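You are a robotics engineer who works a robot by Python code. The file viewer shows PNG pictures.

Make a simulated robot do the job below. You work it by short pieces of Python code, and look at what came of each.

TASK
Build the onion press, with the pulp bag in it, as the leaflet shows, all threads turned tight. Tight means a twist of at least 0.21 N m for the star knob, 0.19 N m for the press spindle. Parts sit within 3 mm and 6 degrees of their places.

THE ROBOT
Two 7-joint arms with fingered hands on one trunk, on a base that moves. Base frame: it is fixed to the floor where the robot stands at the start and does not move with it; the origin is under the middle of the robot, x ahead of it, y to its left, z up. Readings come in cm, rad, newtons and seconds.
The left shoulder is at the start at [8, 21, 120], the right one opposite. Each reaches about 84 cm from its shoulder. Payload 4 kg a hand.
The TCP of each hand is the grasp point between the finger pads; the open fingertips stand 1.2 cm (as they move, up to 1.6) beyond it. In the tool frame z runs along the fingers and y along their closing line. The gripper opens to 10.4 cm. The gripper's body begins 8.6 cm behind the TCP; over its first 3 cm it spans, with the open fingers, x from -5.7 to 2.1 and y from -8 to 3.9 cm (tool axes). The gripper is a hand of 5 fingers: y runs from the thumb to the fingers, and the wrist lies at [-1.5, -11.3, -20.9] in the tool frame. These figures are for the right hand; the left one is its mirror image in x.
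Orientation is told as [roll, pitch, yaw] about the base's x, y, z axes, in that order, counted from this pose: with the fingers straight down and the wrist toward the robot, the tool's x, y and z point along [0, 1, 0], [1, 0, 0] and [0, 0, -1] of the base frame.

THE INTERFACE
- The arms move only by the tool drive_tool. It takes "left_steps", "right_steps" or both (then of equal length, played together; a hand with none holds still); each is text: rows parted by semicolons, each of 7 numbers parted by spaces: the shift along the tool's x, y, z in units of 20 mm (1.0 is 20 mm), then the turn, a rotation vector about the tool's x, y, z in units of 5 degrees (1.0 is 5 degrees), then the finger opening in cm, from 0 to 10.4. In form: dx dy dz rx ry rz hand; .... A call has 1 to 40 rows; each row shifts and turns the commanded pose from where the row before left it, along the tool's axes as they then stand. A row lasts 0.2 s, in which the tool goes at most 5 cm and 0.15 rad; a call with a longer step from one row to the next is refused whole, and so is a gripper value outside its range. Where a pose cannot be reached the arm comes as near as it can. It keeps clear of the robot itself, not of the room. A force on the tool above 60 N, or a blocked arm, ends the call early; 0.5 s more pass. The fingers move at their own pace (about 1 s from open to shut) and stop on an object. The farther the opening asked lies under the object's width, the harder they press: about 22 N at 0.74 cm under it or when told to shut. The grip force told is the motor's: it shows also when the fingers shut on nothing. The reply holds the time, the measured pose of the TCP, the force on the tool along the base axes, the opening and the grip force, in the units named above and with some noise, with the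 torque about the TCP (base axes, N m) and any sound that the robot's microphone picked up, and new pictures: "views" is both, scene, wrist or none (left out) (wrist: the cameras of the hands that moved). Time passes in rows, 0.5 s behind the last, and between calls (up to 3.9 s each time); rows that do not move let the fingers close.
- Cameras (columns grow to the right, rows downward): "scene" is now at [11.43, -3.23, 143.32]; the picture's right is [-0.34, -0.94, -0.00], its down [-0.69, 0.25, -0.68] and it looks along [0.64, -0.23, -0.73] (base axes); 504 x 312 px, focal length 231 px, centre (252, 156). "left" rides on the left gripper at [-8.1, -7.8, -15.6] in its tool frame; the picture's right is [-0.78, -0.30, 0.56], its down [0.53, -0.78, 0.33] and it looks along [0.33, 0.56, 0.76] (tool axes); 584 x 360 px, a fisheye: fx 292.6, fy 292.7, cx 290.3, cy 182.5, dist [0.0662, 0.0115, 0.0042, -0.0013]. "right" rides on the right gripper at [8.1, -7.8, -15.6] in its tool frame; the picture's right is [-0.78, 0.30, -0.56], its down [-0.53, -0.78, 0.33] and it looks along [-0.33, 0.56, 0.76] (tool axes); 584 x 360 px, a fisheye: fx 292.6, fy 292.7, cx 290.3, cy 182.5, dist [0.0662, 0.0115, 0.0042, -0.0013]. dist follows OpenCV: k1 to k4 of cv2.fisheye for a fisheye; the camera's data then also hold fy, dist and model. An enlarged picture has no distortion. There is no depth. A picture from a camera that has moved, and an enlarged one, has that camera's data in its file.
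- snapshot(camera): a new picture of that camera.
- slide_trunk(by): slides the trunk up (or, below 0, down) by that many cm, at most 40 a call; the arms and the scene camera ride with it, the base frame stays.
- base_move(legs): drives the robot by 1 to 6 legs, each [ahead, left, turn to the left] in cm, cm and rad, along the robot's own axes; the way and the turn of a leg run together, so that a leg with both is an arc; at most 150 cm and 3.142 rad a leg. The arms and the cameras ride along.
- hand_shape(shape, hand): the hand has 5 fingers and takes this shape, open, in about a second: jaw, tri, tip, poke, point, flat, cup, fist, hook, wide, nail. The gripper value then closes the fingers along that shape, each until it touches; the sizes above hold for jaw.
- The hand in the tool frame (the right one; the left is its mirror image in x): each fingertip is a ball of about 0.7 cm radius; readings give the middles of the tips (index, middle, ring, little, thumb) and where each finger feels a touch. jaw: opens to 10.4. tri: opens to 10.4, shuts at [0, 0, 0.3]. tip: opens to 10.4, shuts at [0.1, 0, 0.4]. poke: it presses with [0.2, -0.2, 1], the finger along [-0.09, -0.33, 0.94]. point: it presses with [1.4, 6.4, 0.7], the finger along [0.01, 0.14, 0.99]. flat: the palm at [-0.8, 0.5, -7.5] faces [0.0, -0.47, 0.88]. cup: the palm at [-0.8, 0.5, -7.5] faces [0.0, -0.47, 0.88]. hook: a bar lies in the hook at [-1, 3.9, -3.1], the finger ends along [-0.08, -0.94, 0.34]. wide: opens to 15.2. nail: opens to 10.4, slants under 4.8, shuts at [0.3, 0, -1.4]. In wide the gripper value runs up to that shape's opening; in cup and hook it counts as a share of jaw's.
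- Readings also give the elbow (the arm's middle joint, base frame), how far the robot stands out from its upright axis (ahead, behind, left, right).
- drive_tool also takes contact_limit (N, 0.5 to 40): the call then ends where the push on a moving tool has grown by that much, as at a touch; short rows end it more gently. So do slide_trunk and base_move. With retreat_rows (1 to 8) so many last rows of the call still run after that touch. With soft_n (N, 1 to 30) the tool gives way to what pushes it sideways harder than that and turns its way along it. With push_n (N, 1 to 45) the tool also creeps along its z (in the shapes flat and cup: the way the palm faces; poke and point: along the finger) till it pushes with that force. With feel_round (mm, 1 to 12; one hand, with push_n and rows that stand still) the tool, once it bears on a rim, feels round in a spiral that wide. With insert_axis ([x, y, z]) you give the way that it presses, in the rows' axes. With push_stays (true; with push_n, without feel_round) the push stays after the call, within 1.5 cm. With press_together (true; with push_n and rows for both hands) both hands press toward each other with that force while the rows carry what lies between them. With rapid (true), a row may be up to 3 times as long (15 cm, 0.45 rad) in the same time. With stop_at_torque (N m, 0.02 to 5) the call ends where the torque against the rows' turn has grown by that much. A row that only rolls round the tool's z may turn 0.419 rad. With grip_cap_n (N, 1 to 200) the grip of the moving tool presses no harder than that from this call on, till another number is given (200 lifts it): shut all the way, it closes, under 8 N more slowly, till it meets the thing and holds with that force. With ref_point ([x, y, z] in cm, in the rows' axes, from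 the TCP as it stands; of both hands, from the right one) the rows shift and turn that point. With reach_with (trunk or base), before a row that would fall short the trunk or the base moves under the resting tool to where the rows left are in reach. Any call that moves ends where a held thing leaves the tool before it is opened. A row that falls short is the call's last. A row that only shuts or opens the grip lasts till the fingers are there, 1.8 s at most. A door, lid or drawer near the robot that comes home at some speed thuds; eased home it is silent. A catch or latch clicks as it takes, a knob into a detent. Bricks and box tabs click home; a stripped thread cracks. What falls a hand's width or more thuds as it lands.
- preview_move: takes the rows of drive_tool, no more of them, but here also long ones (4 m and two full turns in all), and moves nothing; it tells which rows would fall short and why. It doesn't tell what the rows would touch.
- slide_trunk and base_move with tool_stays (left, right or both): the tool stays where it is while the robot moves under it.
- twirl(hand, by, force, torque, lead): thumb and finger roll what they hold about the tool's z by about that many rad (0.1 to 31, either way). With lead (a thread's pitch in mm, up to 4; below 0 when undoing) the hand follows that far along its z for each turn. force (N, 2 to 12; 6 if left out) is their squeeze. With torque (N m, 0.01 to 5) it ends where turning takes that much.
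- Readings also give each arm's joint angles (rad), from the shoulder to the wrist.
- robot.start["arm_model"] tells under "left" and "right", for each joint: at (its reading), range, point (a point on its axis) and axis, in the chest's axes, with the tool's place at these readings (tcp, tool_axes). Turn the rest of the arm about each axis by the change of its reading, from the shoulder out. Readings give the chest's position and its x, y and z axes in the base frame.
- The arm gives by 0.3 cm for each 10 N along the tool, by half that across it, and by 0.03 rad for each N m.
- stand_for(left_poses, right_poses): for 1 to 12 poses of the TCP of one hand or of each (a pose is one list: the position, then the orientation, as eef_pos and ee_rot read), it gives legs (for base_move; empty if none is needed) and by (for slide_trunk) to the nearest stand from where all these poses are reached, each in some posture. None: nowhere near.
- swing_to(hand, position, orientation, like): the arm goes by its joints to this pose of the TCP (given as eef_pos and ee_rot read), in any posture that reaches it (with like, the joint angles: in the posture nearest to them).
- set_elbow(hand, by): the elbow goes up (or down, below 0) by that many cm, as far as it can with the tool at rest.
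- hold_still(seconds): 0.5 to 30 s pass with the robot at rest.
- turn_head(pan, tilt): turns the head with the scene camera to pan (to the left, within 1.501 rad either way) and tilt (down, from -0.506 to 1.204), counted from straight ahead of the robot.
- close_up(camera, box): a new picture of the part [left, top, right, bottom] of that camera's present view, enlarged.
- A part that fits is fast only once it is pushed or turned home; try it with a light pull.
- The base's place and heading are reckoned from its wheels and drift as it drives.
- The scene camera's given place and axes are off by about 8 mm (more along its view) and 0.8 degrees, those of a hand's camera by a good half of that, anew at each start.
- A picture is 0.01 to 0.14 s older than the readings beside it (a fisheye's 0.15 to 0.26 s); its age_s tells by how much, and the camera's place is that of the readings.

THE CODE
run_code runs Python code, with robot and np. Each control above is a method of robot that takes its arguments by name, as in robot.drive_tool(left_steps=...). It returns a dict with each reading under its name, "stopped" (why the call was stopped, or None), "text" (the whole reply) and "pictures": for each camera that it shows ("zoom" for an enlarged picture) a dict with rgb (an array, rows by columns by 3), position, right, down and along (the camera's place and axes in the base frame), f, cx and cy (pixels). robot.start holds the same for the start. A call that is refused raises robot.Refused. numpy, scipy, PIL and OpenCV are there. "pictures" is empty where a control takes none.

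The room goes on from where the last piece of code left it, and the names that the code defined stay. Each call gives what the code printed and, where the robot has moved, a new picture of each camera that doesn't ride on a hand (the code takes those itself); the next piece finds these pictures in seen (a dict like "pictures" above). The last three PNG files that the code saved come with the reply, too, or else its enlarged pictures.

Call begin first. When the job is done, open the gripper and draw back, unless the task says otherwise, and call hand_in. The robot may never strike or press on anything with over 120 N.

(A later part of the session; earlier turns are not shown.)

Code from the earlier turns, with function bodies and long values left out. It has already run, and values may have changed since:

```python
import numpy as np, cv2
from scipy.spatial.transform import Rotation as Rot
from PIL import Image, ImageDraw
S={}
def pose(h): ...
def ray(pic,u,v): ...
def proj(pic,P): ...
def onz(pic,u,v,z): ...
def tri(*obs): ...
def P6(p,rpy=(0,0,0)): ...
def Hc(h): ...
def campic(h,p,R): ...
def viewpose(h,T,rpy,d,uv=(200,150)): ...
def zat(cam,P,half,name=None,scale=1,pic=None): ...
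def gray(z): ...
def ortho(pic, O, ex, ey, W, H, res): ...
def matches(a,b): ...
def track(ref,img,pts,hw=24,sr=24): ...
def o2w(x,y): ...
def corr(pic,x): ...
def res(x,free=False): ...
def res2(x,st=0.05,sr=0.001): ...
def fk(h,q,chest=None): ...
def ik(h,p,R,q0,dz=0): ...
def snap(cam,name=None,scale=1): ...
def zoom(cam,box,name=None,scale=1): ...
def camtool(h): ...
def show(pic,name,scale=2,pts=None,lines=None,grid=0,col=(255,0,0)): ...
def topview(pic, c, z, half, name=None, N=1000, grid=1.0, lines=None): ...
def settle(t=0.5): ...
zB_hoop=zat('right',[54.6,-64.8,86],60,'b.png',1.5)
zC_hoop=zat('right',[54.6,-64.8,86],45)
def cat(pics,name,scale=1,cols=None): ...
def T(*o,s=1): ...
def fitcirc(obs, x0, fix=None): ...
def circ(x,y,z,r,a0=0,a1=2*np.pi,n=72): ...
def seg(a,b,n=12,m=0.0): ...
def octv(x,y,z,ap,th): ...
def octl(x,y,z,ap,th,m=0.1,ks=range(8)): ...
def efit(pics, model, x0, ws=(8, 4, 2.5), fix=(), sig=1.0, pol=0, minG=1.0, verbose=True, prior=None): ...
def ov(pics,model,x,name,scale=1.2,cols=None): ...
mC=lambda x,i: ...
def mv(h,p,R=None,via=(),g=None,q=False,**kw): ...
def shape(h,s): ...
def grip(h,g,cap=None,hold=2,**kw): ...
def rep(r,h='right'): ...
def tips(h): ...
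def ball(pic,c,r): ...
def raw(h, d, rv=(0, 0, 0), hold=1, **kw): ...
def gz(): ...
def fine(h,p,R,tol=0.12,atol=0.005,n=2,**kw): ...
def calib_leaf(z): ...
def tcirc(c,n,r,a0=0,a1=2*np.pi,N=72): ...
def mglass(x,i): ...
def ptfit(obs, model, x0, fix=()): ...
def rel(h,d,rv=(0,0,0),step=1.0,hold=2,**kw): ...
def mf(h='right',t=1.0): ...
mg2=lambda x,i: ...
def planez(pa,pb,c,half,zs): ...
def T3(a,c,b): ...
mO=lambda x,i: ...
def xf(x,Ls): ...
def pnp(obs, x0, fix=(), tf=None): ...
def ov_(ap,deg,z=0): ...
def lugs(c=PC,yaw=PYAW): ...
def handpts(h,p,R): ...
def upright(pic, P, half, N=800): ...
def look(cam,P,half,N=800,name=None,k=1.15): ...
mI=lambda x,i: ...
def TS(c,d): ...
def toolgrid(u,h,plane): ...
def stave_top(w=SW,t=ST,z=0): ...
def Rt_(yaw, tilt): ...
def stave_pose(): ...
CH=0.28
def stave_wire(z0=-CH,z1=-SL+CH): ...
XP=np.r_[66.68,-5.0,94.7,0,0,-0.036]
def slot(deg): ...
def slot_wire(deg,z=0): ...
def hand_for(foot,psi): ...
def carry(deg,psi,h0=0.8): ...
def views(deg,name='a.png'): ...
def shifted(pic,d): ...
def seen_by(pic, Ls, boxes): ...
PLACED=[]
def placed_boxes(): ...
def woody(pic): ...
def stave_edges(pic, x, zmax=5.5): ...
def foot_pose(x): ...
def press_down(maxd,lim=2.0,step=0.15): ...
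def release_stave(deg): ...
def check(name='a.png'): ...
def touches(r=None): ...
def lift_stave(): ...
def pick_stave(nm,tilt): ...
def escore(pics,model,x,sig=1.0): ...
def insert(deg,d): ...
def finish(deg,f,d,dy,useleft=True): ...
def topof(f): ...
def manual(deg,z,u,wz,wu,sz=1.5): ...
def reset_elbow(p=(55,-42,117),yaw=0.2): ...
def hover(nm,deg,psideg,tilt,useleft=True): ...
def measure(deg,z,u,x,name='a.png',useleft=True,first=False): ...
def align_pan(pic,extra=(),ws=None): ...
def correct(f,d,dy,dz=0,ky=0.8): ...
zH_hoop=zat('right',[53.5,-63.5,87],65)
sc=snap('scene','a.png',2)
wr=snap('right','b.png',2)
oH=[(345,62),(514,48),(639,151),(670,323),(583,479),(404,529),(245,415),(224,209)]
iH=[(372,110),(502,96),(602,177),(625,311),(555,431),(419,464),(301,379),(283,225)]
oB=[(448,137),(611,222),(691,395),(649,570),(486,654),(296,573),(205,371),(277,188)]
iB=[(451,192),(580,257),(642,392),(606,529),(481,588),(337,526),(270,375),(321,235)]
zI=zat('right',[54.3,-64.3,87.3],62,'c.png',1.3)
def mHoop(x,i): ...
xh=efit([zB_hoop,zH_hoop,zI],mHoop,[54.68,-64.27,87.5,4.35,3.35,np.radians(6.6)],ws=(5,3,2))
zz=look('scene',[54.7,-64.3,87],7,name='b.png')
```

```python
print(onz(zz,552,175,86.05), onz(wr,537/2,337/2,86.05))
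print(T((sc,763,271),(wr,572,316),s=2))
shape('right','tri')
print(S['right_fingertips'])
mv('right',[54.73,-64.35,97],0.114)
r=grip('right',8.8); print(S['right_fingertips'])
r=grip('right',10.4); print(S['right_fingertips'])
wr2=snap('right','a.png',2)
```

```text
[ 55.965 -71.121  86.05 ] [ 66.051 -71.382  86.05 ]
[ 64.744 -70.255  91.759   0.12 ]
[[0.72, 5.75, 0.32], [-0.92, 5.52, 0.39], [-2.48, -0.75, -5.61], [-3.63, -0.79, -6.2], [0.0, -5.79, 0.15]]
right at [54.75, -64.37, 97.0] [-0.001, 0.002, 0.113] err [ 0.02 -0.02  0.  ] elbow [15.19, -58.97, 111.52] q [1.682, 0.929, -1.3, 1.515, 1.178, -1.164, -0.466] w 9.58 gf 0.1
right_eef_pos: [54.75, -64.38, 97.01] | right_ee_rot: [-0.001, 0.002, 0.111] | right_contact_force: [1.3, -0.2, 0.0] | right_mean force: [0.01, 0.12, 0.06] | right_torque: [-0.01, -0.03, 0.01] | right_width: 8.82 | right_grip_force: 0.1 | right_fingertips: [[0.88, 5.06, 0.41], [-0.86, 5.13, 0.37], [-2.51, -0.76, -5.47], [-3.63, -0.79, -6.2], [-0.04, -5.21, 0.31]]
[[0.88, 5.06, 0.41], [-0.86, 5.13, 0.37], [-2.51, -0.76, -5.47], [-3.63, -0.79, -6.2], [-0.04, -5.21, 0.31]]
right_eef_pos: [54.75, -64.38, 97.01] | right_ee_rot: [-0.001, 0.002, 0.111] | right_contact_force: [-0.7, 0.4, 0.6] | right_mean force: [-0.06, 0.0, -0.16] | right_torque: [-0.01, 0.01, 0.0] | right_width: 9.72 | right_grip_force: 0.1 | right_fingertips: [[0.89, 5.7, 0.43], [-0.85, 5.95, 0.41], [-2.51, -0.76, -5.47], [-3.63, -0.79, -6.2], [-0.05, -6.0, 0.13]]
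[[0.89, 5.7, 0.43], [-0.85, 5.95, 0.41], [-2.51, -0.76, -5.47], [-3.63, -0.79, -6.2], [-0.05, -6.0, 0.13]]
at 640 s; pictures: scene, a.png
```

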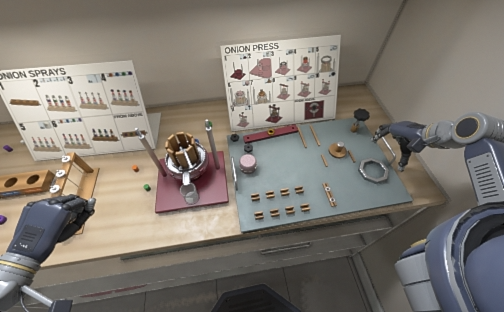

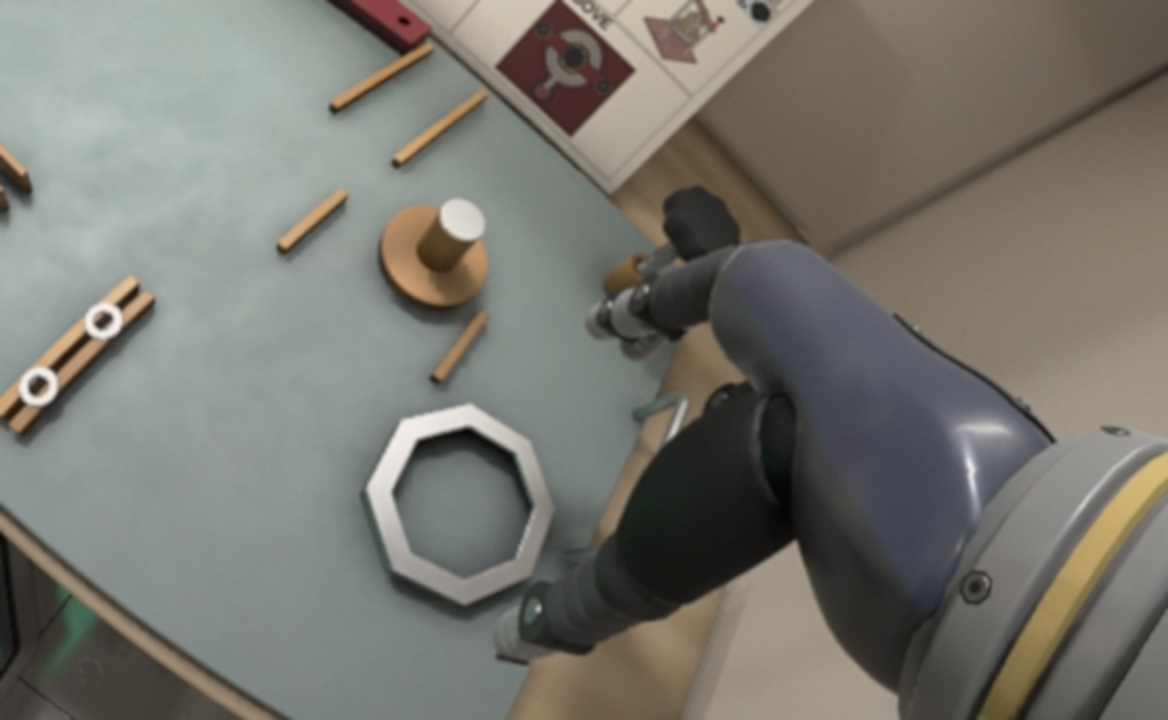

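```python
mv('right',[54.76,-64.35,90.5],0.114,step=1.5,contact_limit=4)
zI2=zat('right',[54.73,-64.35,87.3],110,None)
xh3=efit([zI2],mHoop,xh,ws=(6,3,2),fix=(2,))
show(zI2,'a.png',1.3,lines=mHoop(xh3,0))
print(tips('right'))
```

```text
right at [54.74, -64.31, 90.47] [-0.003, 0.002, 0.113] err [-0.02  0.04 -0.03] elbow [15.57, -57.17, 109.14] q [1.691, 0.824, -1.368, 1.407, 1.134, -1.044, -0.576] w 9.72 gf 0.0
fit [ 54.913 -64.435  87.335   4.406   3.391   0.115] n 148 med px 0.28 inl 0.98
[[ 60.303 -62.784  90.026]
 [ 60.747 -64.485  90.051]
 [ 54.277 -66.872  95.949]
 [ 54.375 -67.986  96.682]
 [ 48.784 -65.037  90.352]]
at 647 s; pictures: scene, a.png
```

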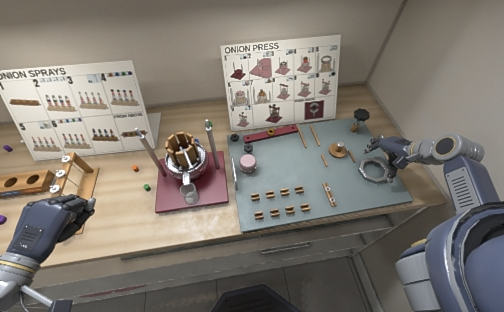

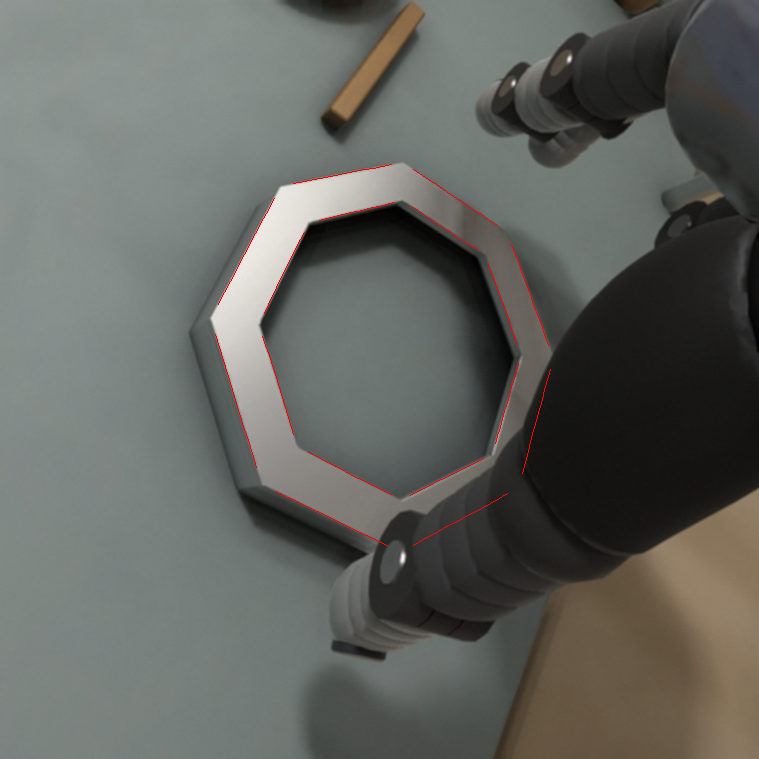

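```python
mv('right',[54.87,-64.38,87.35],0.114,step=0.6,contact_limit=3)
print(mf())
r=grip('right',9.2,cap=4)
r=grip('right',8.5,cap=4,hold=4)
zI3=zat('right',[54.8,-64.35,87.3],125,None)
xh3=efit([zI3],mHoop,[54.85,-64.4,87.42,4.38,3.365,0.114],ws=(6,3,2),fix=(3,4))
show(zI3,'a.png',1.3,lines=mHoop(xh3,0))
print(tips('right'))
```

```text
right at [54.9, -64.37, 87.29] [-0.001, 0.002, 0.113] err [ 0.03  0.01 -0.06] elbow [15.66, -56.26, 108.43] q [1.677, 0.775, -1.375, 1.33, 1.126, -0.984, -0.646] w 9.72 gf 0.0
[-0.05  0.45 -0.03]
right_eef_pos: [54.92, -64.4, 87.29] | right_ee_rot: [-0.003, 0.0, 0.113] | right_contact_force: [0.2, -0.2, 0.7] | right_mean force: [-0.11, -0.12, 0.83] | right_torque: [-0.01, -0.02, -0.01] | right_width: 8.87 | right_grip_force: 0.9 | right_fingertips: [[0.84, 5.2, 0.32], [-0.91, 5.38, 0.4], [-2.53, -0.63, -6.09], [-3.55, -0.7, -6.78], [-0.02, -4.81, 0.4]] | right_touch: [[0.91, 4.61, -0.24], [-1.19, 5.42, 1.06], -, -, [0.01, -4.14, -0.03]]
right_eef_pos: [54.93, -64.4, 87.32] | right_ee_rot: [-0.003, -0.001, 0.113] | right_contact_force: [0.2, 0.7, -0.3] | right_mean force: [0.19, -0.11, 0.7] | right_torque: [0.0, -0.06, 0.0] | right_width: 8.6 | right_grip_force: 4.2 | right_fingertips: [[0.84, 5.2, 0.32], [-0.95, 5.13, 0.3], [-2.49, -0.58, -6.2], [-3.7, -0.75, -6.7], [0.03, -4.79, 0.22]] | right_touch: [[0.89, 4.61, -0.11], [-1.0, 4.99, 1.0], -, -, [-0.01, -4.2, 0.18]]
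fit [ 54.989 -64.406  87.346   4.38    3.365   0.13 ] n 74 med px 0.29 inl 0.78
[[ 60.003 -62.98   87.003]
 [ 60.135 -64.766  87.028]
 [ 54.626 -66.922  93.527]
 [ 54.593 -68.142  94.03 ]
 [ 50.167 -64.911  87.095]]
at 655 s; pictures: scene, a.png
```

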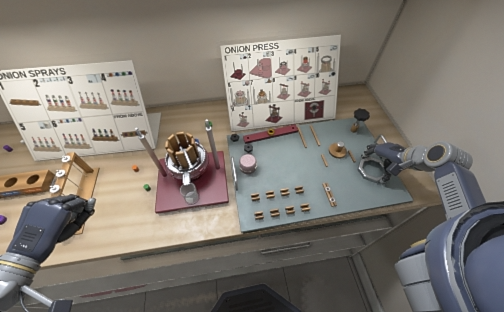

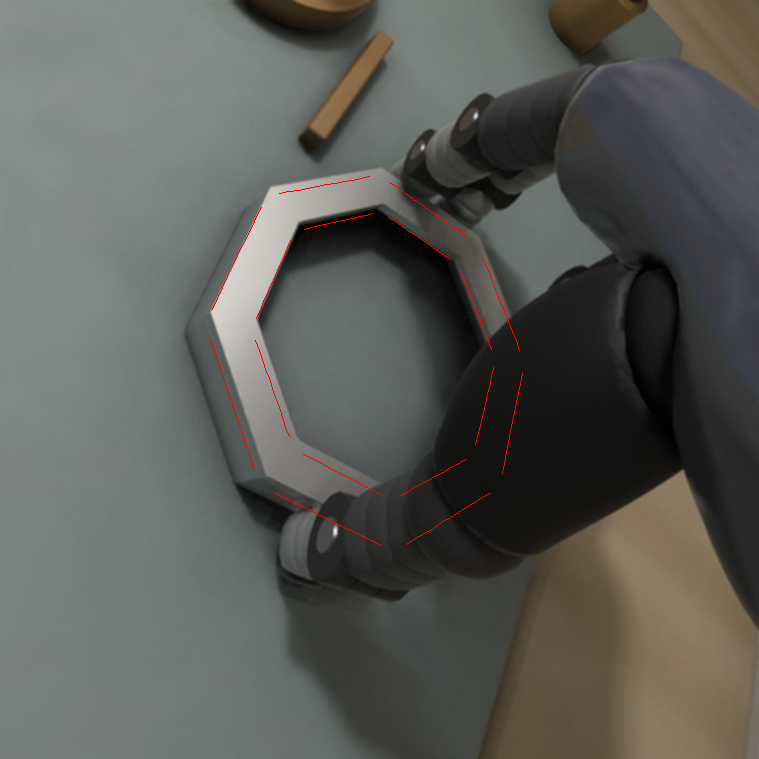

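```python
raw('right',[0,0,0.08],hold=2)
r=grip('right',8.0,cap=7,hold=4)
r=grip('right',7.6,cap=10,hold=4)
r=rel('right',[0,0,3],step=0.5); rep(r)
def mHoop6(x,i): return xf(x,octl(0,0,0,4.38,0)+octl(0,0,0,3.365,0))
zI4=zat('right',pose('right')[0],125,'a.png',1.6)
look('scene',pose('right')[0],8,name='b.png');
```

```text
right_eef_pos: [54.99, -64.45, 87.42] | right_ee_rot: [-0.001, 0.0, 0.111] | right_contact_force: [0.0, -0.2, -1.2] | right_mean force: [0.01, -0.2, -0.74] | right_torque: [-0.02, -0.02, 0.0] | right_width: 8.37 | right_grip_force: 7.3 | right_fingertips: [[0.86, 5.05, 0.37], [-0.93, 5.09, 0.49], [-2.6, -0.37, -6.54], [-3.7, -0.47, -7.01], [0.0, -4.7, 0.32]] | right_touch: [[0.86, 4.59, -0.16], [-0.97, 4.67, 0.4], -, -, [0.0, -4.16, 0.24]]
right_eef_pos: [54.99, -64.45, 87.42] | right_ee_rot: [-0.001, 0.0, 0.111] | right_contact_force: [1.1, -0.2, 0.0] | right_mean force: [-0.13, 0.0, -0.47] | right_torque: [-0.01, 0.03, 0.0] | right_width: 8.44 | right_grip_force: 9.7 | right_fingertips: [[0.86, 5.05, 0.37], [-0.93, 5.09, 0.49], [-2.6, -0.37, -6.54], [-3.7, -0.47, -7.01], [-0.01, -4.58, 0.29]] | right_touch: [[0.9, 4.63, 0.05], [-0.94, 4.56, 0.45], -, -, [0.02, -4.12, 0.18]]
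right_eef_pos: [54.97, -64.27, 90.42] | right_ee_rot: [0.006, 0.001, 0.121] | right_contact_force: [0.3, -0.1, -1.2] | right_mean force: [-0.04, 0.31, -0.75] | right_torque: [-0.01, 0.01, 0.02] | right_width: 8.34 | right_grip_force: 10.5 | right_fingertips: [[0.86, 5.05, 0.37], [-0.93, 5.09, 0.49], [-2.6, -0.37, -6.54], [-3.7, -0.47, -7.01], [-0.09, -4.61, 0.33]] | right_touch: [[0.94, 4.53, 0.03], [-0.9, 4.62, 0.41], -, -, [-0.13, -4.2, 0.22]]
at 660 s; pictures: scene, a.png, b.png
```

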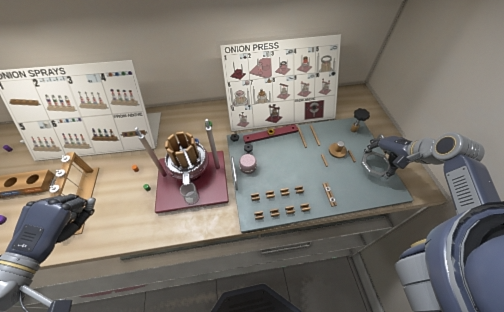

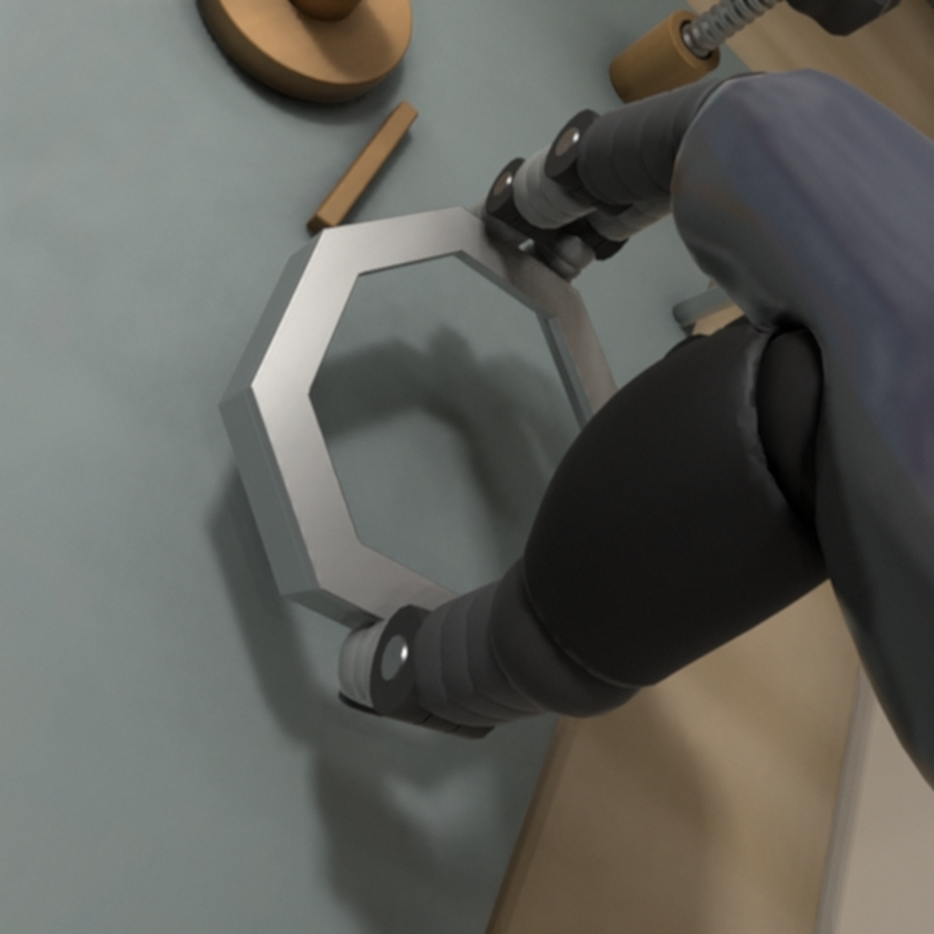

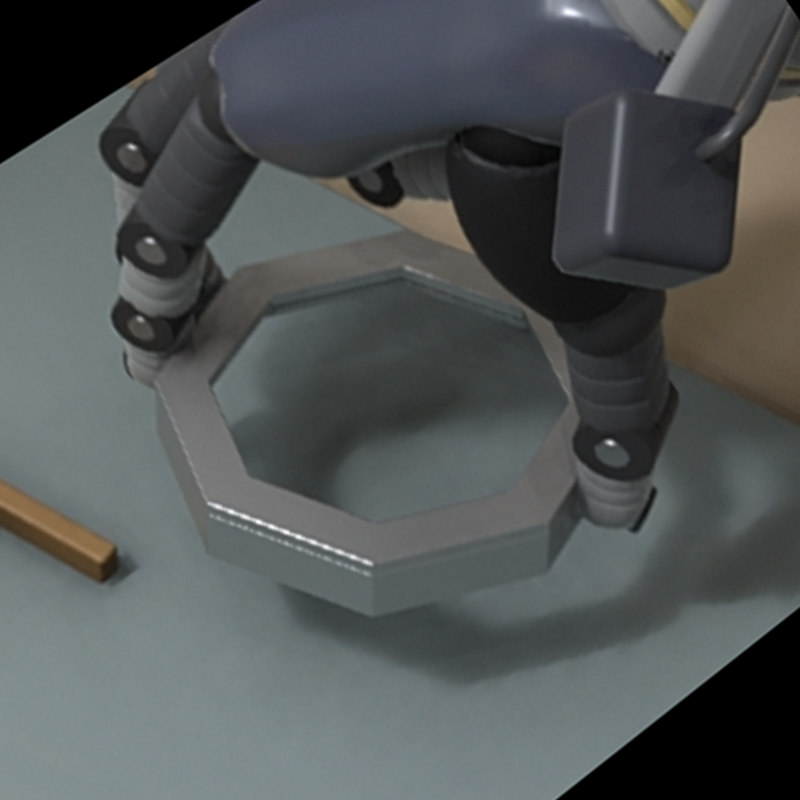

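```python
VO=octv(0,0,0,4.38,0); VI=octv(0,0,0,3.365,0); VB=octv(0,0,-1.3,4.38,0)
ob=[(zI4,VO[k],uv,1.6) for k,uv in ((0,(463,207)),(1,(322,229)),(2,(251,387)),(3,(320,588)))]+[(zI4,VI[k],uv,1.6) for k,uv in ((0,(462,251)),(1,(356,275)),(2,(308,393)),(3,(358,539)),(7,(551,319)))]+[(zI4,VB[k],uv,1.6) for k,uv in ((2,(219,405)),(3,(281,595)),(1,(292,255)))]
p,R=pose('right')
xk=pnp(ob,[p[0],p[1],p[2]+0.1,0,0,0.12])
def mHw(x,i): return xf(x,octl(0,0,0,4.38,0,ks=[1,2,3])+octl(0,0,0,3.365,0,ks=[0,1,2,3])+octl(0,0,-1.3,4.38,0,ks=[2,3]))
xk=efit([zI4],mHw,xk,ws=(3,2))
def x2M(x): return Rot.from_rotvec([x[3],x[4],0]).as_matrix()@Rot.from_rotvec([0,0,x[5]]).as_matrix()
def M2x(c,M):
    n=M[:,2]; ax=np.cross([0,0,1],n); s=np.linalg.norm(ax); rv=ax/s*np.arcsin(s) if s>1e-9 else np.zeros(3)
    Z=Rot.from_rotvec(rv).as_matrix().T@M; return np.r_[c,rv[0],rv[1],np.arctan2(Z[1,0],Z[0,0])]
HC=R.T@(xk[:3]-p); HM=R.T@x2M(xk); print('in hand',HC,HM)
show(zI4,'a.png',1.6,lines=mHw(xk,0))
mv('right',[55,-62,103],0.114,via=[([55,-64.3,97],0.114)],step=2)
mv('right',[55,-30,112],0.0,via=[([55,-45,110],0.05)],step=2.5)
rep(settle())
```

```text
pnp [ 55.18  -64.092  90.587   0.041   0.027   0.144] res [3.6 0.8 0.8 0.8 1.8 0.9 0.9 2.2 0.8 1.2 1.7 1. ]
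fit [ 55.08  -64.056  90.697   0.066   0.041   0.143] n 80 med px 0.38 inl 0.97
in hand [ 0.2    0.135 -0.276] [[ 0.023  0.998 -0.064]
 [ 0.999 -0.021  0.032]
 [ 0.03  -0.065 -0.997]]
right at [55.12, -62.09, 102.94] [0.0, 0.004, 0.113] err [ 0.12 -0.09 -0.06] elbow [15.99, -61.07, 113.96] q [1.649, 1.033, -1.246, 1.641, 1.215, -1.269, -0.3] w 8.32 gf 10.1
right at [54.8, -29.97, 112.13] [-0.004, 0.008, 0.001] err [-0.2   0.03  0.13] elbow [37.72, -57.8, 119.84] q [0.815, 1.262, -1.234, 2.173, 0.864, -1.772, 1.079] w 8.31 gf 9.2
right_eef_pos: [54.79, -29.99, 112.14] | right_ee_rot: [-0.004, 0.008, 0.001] | right_contact_force: [-0.2, -0.3, -0.4] | right_mean force: [-0.04, -0.09, -0.9] | right_torque: [-0.01, 0.02, -0.01] | right_width: 8.31 | right_grip_force: 9.9 | right_fingertips: [[0.73, 5.11, 0.32], [-0.93, 5.09, 0.49], [-2.6, -0.37, -6.54], [-3.7, -0.47, -7.01], [-0.05, -4.62, 0.33]] | right_touch: [[0.96, 4.65, -0.1], [-0.89, 4.54, 0.45], -, -, [-0.06, -4.11, 0.22]]
at 669 s; pictures: scene, a.png
```

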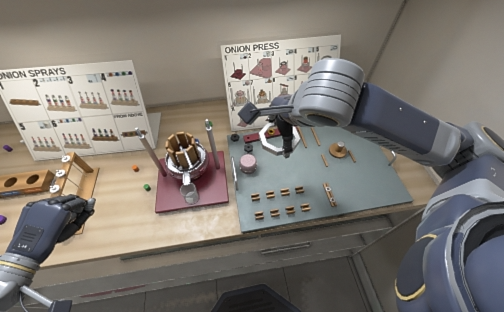

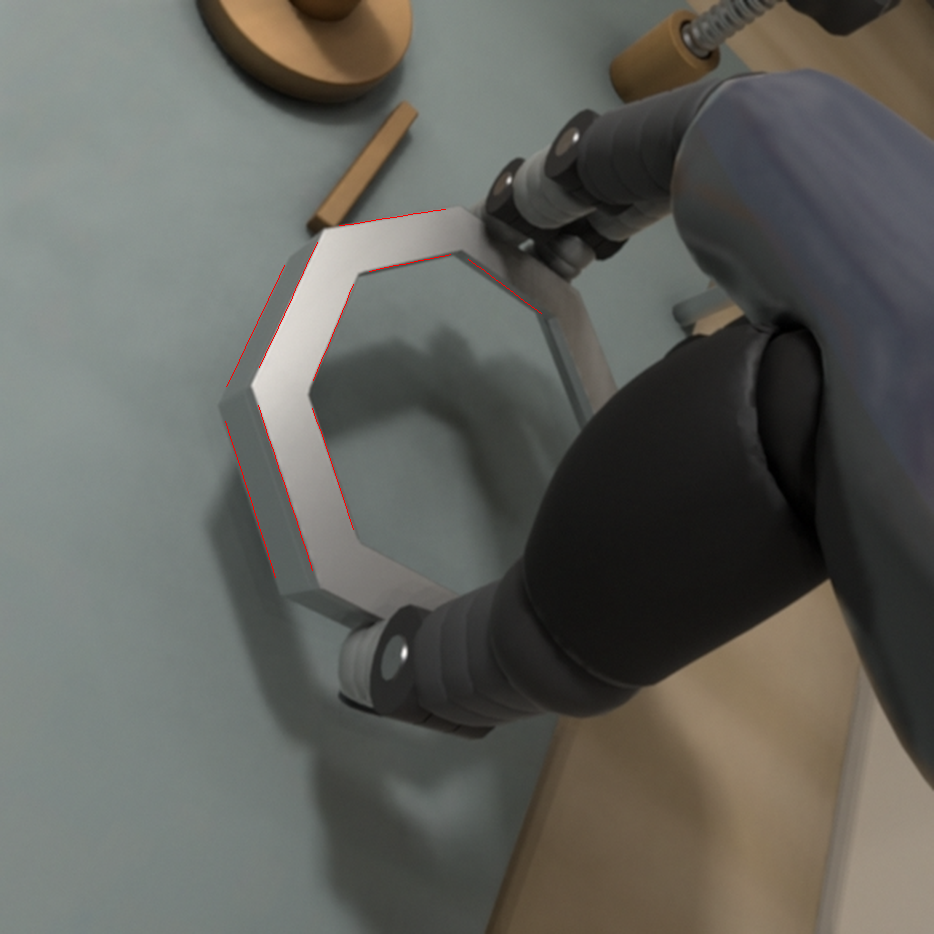

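```python
mv('right',[66.6,-5.1,112.5],-0.05,via=[([55,-17,113],0.0),([60,-6,113],-0.03)],step=2.5)
mv('right',[66.55,-5.15,105.5],-0.05,step=1.2,contact_limit=3)
def hoopviews():
    p,R=pose('right'); x0=M2x(p+R@HC,R@HM); P=(p+np.array([66.68,-5,101.8]))/2
    w=zat('right',p+[0,0,-1.0],125); l=look('left',P,7.5); s=look('scene',P,8)
    return x0,w,l,s
x0,w,l,s=hoopviews(); print(x0)
def mHall(x,i=0): return xf(x,octl(0,0,0,4.38,0)+octl(0,0,0,3.365,0)+octl(0,0,-1.3,4.38,0))
show(w,'a.png',1.6,lines=mHall(x0)); show(l,'b.png',1.2,lines=mHall(x0)); show(s,'c.png',1.2,lines=mHall(x0))
```

```text
right at [66.67, -5.11, 112.6] [0.004, 0.005, -0.05] err [ 0.07 -0.01  0.1 ] elbow [49.6, -35.27, 128.67] q [-0.08, 1.548, -1.393, 1.255, 0.862, -1.583, 1.323] w 8.52 gf 10.5
right at [66.46, -5.2, 105.39] [-0.003, -0.003, -0.051] err [-0.09 -0.05 -0.11] elbow [49.43, -35.82, 124.59] q [-0.073, 1.405, -1.466, 1.264, 0.744, -1.494, 1.384] w 8.36 gf 9.8
[ 66.604  -5.006 105.666   0.062   0.026  -0.029]
at 679 s; pictures: scene, a.png, b.png, c.png
```

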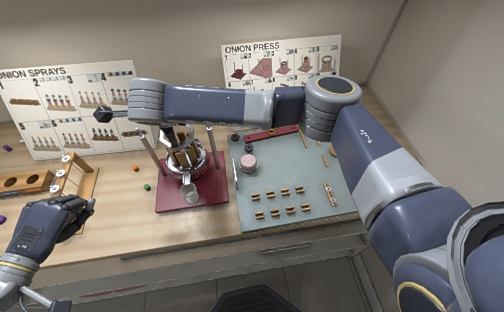

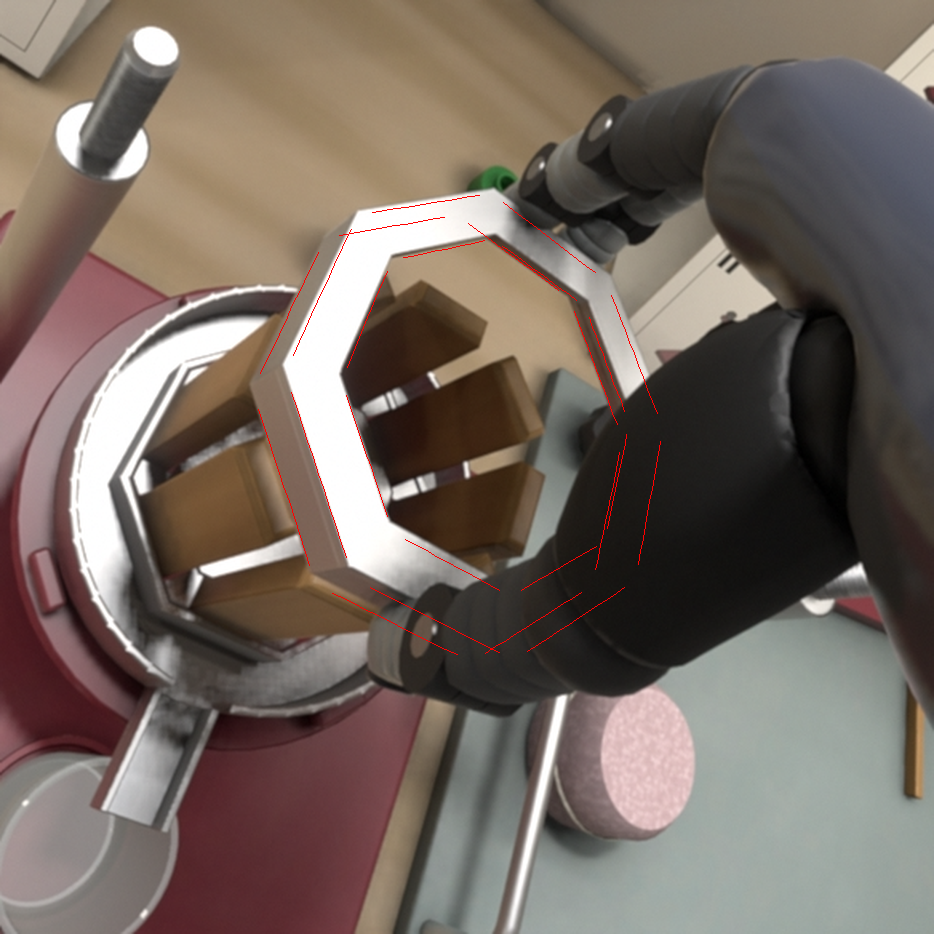

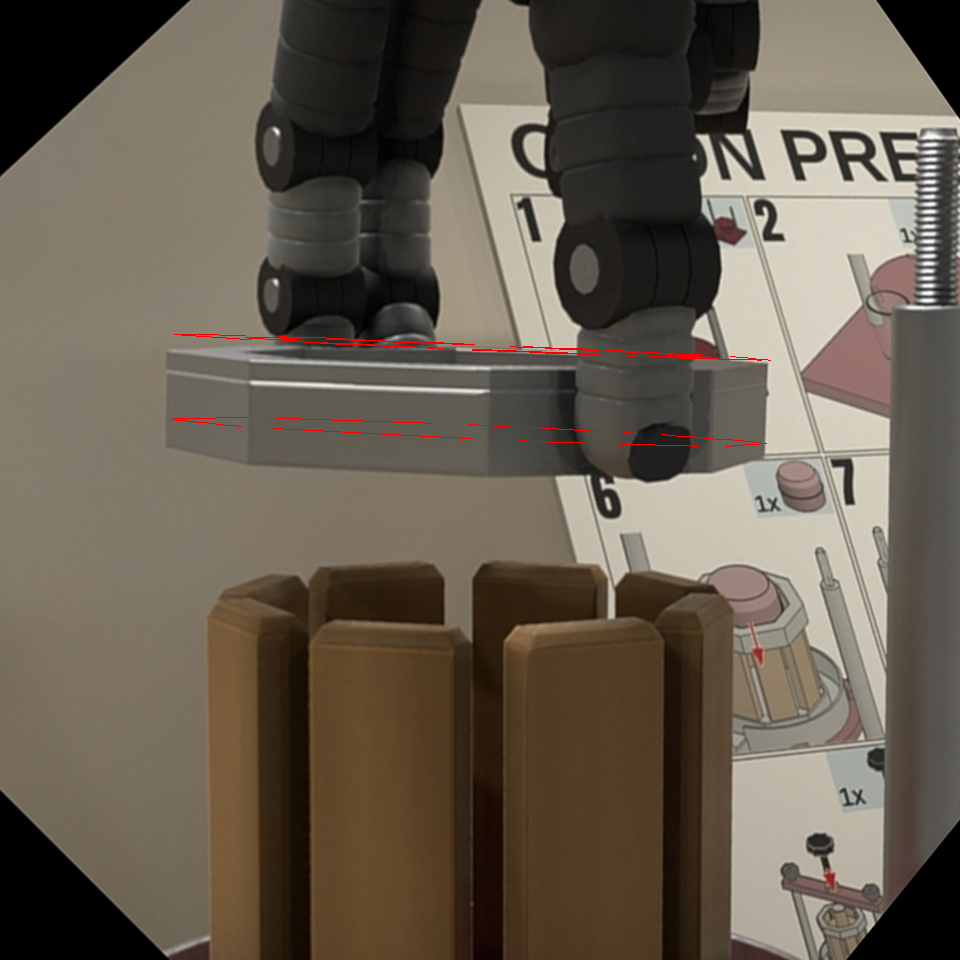

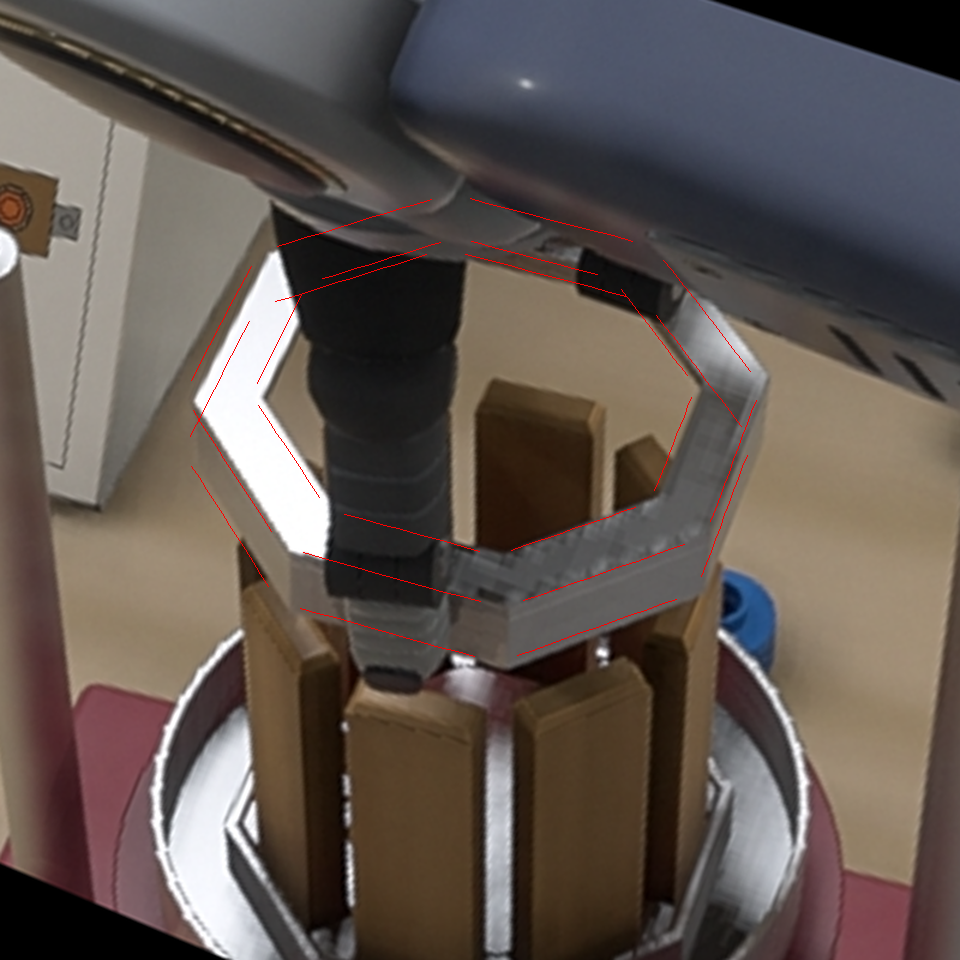

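```python
VB=octv(0,0,-1.5,4.38,0)
obl=[(l,VO[k],uv,1.2) for k,uv in ((1,(167,351)),(2,(249,366)),(3,(490,368)),(5,(768,364)))]+[(l,VB[k],uv,1.2) for k,uv in ((1,(166,446)),(2,(249,464)),(3,(490,477)),(4,(709,472)),(5,(767,452)))]
obw=[(w,VO[k],uv,1.6) for k,uv in ((0,(494,189)),(1,(355,210)),(2,(284,361)),(3,(347,567)),(7,(607,276)))]+[(w,VI[k],uv,1.6) for k,uv in ((0,(494,234)),(1,(389,255)),(2,(341,371)),(3,(389,519)),(7,(582,299)))]+[(w,VB[k],uv,1.6) for k,uv in ((2,(251,381)),(3,(308,572)))]
obs_=[(s,VO[k],uv,1.2) for k,uv in ((2,(194,402)),(3,(291,552)),(4,(508,602)),(6,(768,377)))]+[(s,VI[k],uv,1.2) for k,uv in ((2,(262,396)),(4,(506,552)),(5,(658,498)),(6,(701,386)))]
xl=pnp(obl,x0); xw=pnp(obw,x0); xs=pnp(obs_,x0); xa=pnp(obl+obw,x0)
print(XP)
```

```text
pnp [ 67.068  -5.191 105.514   0.021  -0.002  -0.044] res [0.2 4.3 0.7 2.7 0.5 1.1 1.8 2.1 2.8]
pnp [ 66.854  -5.016 105.444   0.048   0.008  -0.04 ] res [1.3 1.9 1.1 2.  0.2 0.4 1.7 1.  0.6 1.9 1.5 0.6]
pnp [ 67.06   -5.013 105.226   0.03    0.023  -0.03 ] res [0.4 3.4 2.7 1.7 2.5 1.7 1.2 3.7]
pnp [ 66.841  -5.043 105.507   0.026   0.004  -0.04 ] res [3.  5.  0.2 1.4 3.4 2.4 1.8 3.1 4.6 0.1 2.1 2.2 1.8 2.4 0.9 2.  1.4 1.2 4.1 2.2 2.1]
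[66.68  -5.    94.7    0.     0.    -0.036]
at 679 s; pictures: none, as the robot has not moved
```

```python
p,R=pose('right'); xa[3]=0.028
HC=R.T@(xa[:3]-p); HM=R.T@x2M(xa); print(HC)
def hoop_to(c,yaw=-0.036):
    Rn=Rot.from_rotvec([0,0,yaw]).as_matrix()@HM.T; return np.array(c)-Rn@HC,Rn
pt,Rn=hoop_to([66.68,-5.0,103.85])
mv('right',pt,Rn,step=0.5,contact_limit=3); settle()
x0,w,l,s=hoopviews(); print(x0)
LS=sum([xf(np.r_[slot(d)+[0,0,7.06],0,0,np.radians(d)+XP[5]],stave_wire(-CH,-7.06))[:5] for d in PLACED],[])
def mHall(x,i=0): return xf(x,octl(0,0,0,4.38,0)+octl(0,0,0,3.365,0)+octl(0,0,-1.5,4.38,0))
def show2(pic,name,sc,A,B):
    im=show(pic,None,sc,lines=A); d=ImageDraw.Draw(im)
    for L in B: d.line([tuple(x) for x in proj(pic,L)*sc],fill=(0,255,0))
    if name: im.save(name)
    return im
show2(w,'a.png',1.6,mHall(x0),LS); show2(l,'b.png',1.2,mHall(x0),LS); show2(s,'c.png',1.2,mHall(x0),LS)
```

```text
[ 0.176  0.373 -0.117]
right at [66.36, -5.16, 103.75] [-0.029, -0.006, -0.05] err [0.06  0.001 0.015] elbow [49.42, -34.75, 124.6] q [-0.094, 1.4, -1.506, 1.239, 0.742, -1.478, 1.4] w 8.36 gf 10.4
[ 66.74   -5.011 103.874   0.005   0.002  -0.04 ]
at 681 s; pictures: scene, a.png, b.png, c.png
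```

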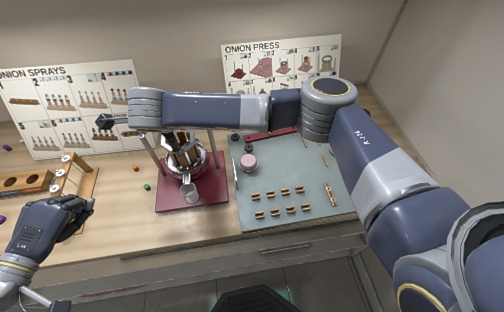

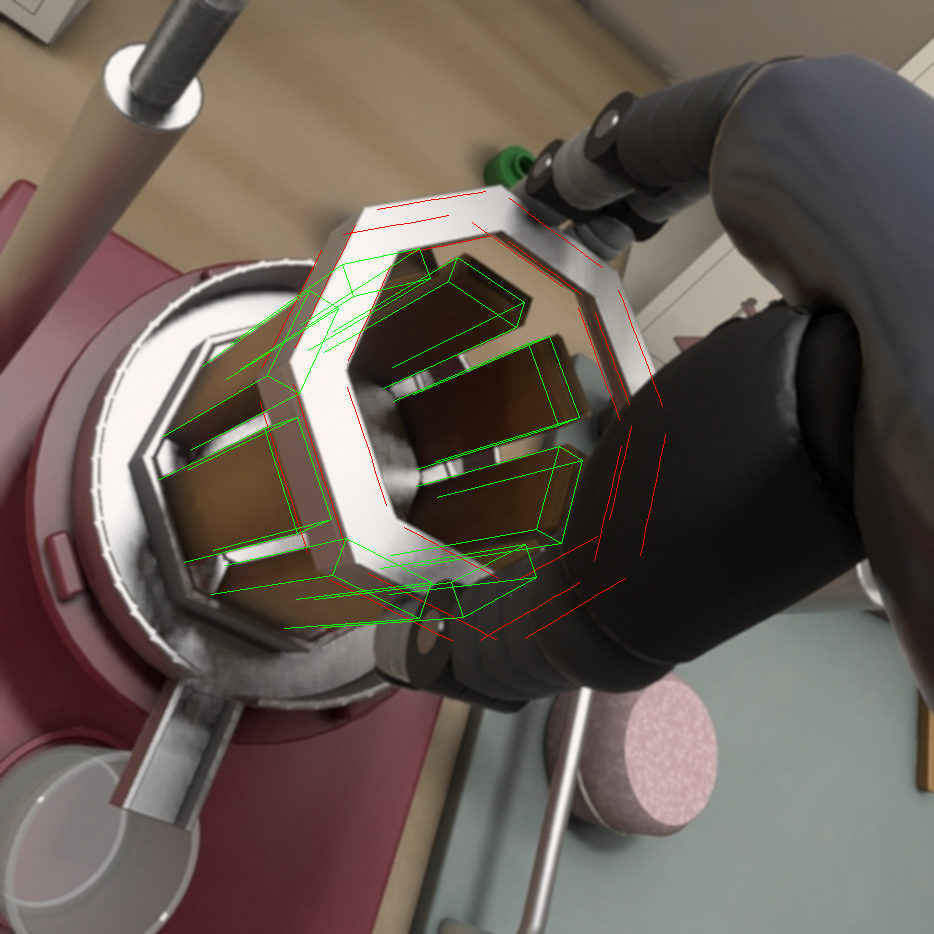

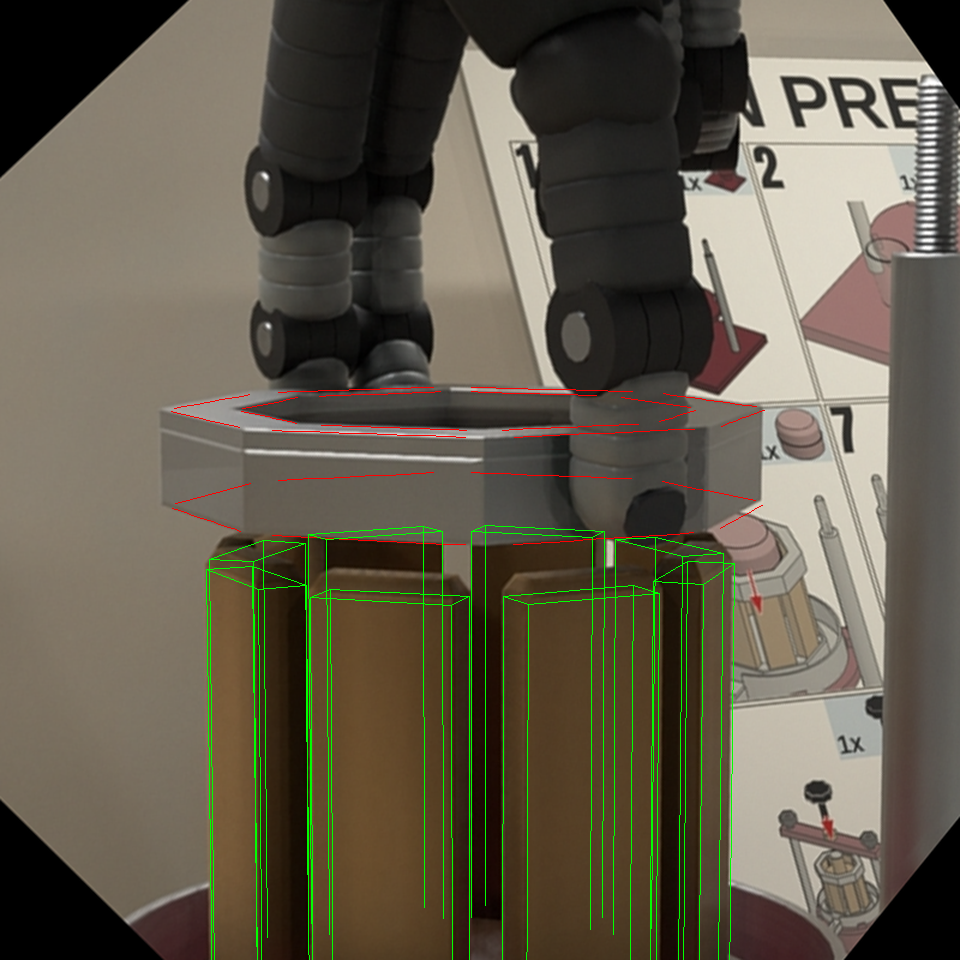

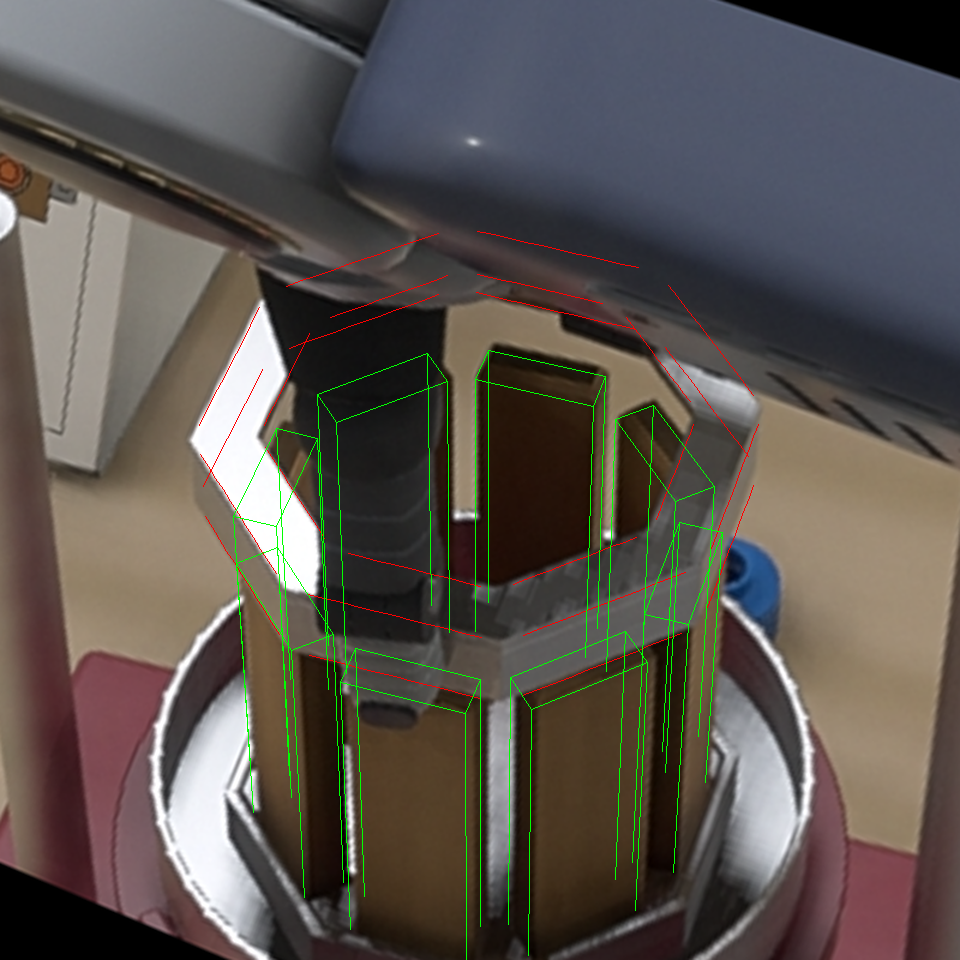

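```python
raw('right',[-0.07,-0.12,0],hold=2)
l=look('left',[66.68,-5,102.7],7.5); show(l,'a.png',1.2)
r,d,fm=press_down(1.0,lim=2.5)
l=look('left',[66.68,-5,102.7],7.5); show(l,'b.png',1.2); print(pose('right')[0])
```

```text
went 0.95 free F [-0.17 -0.18 -0.45]
[ 66.31  -5.19 102.98]
at 684 s; pictures: scene, a.png, b.png
```

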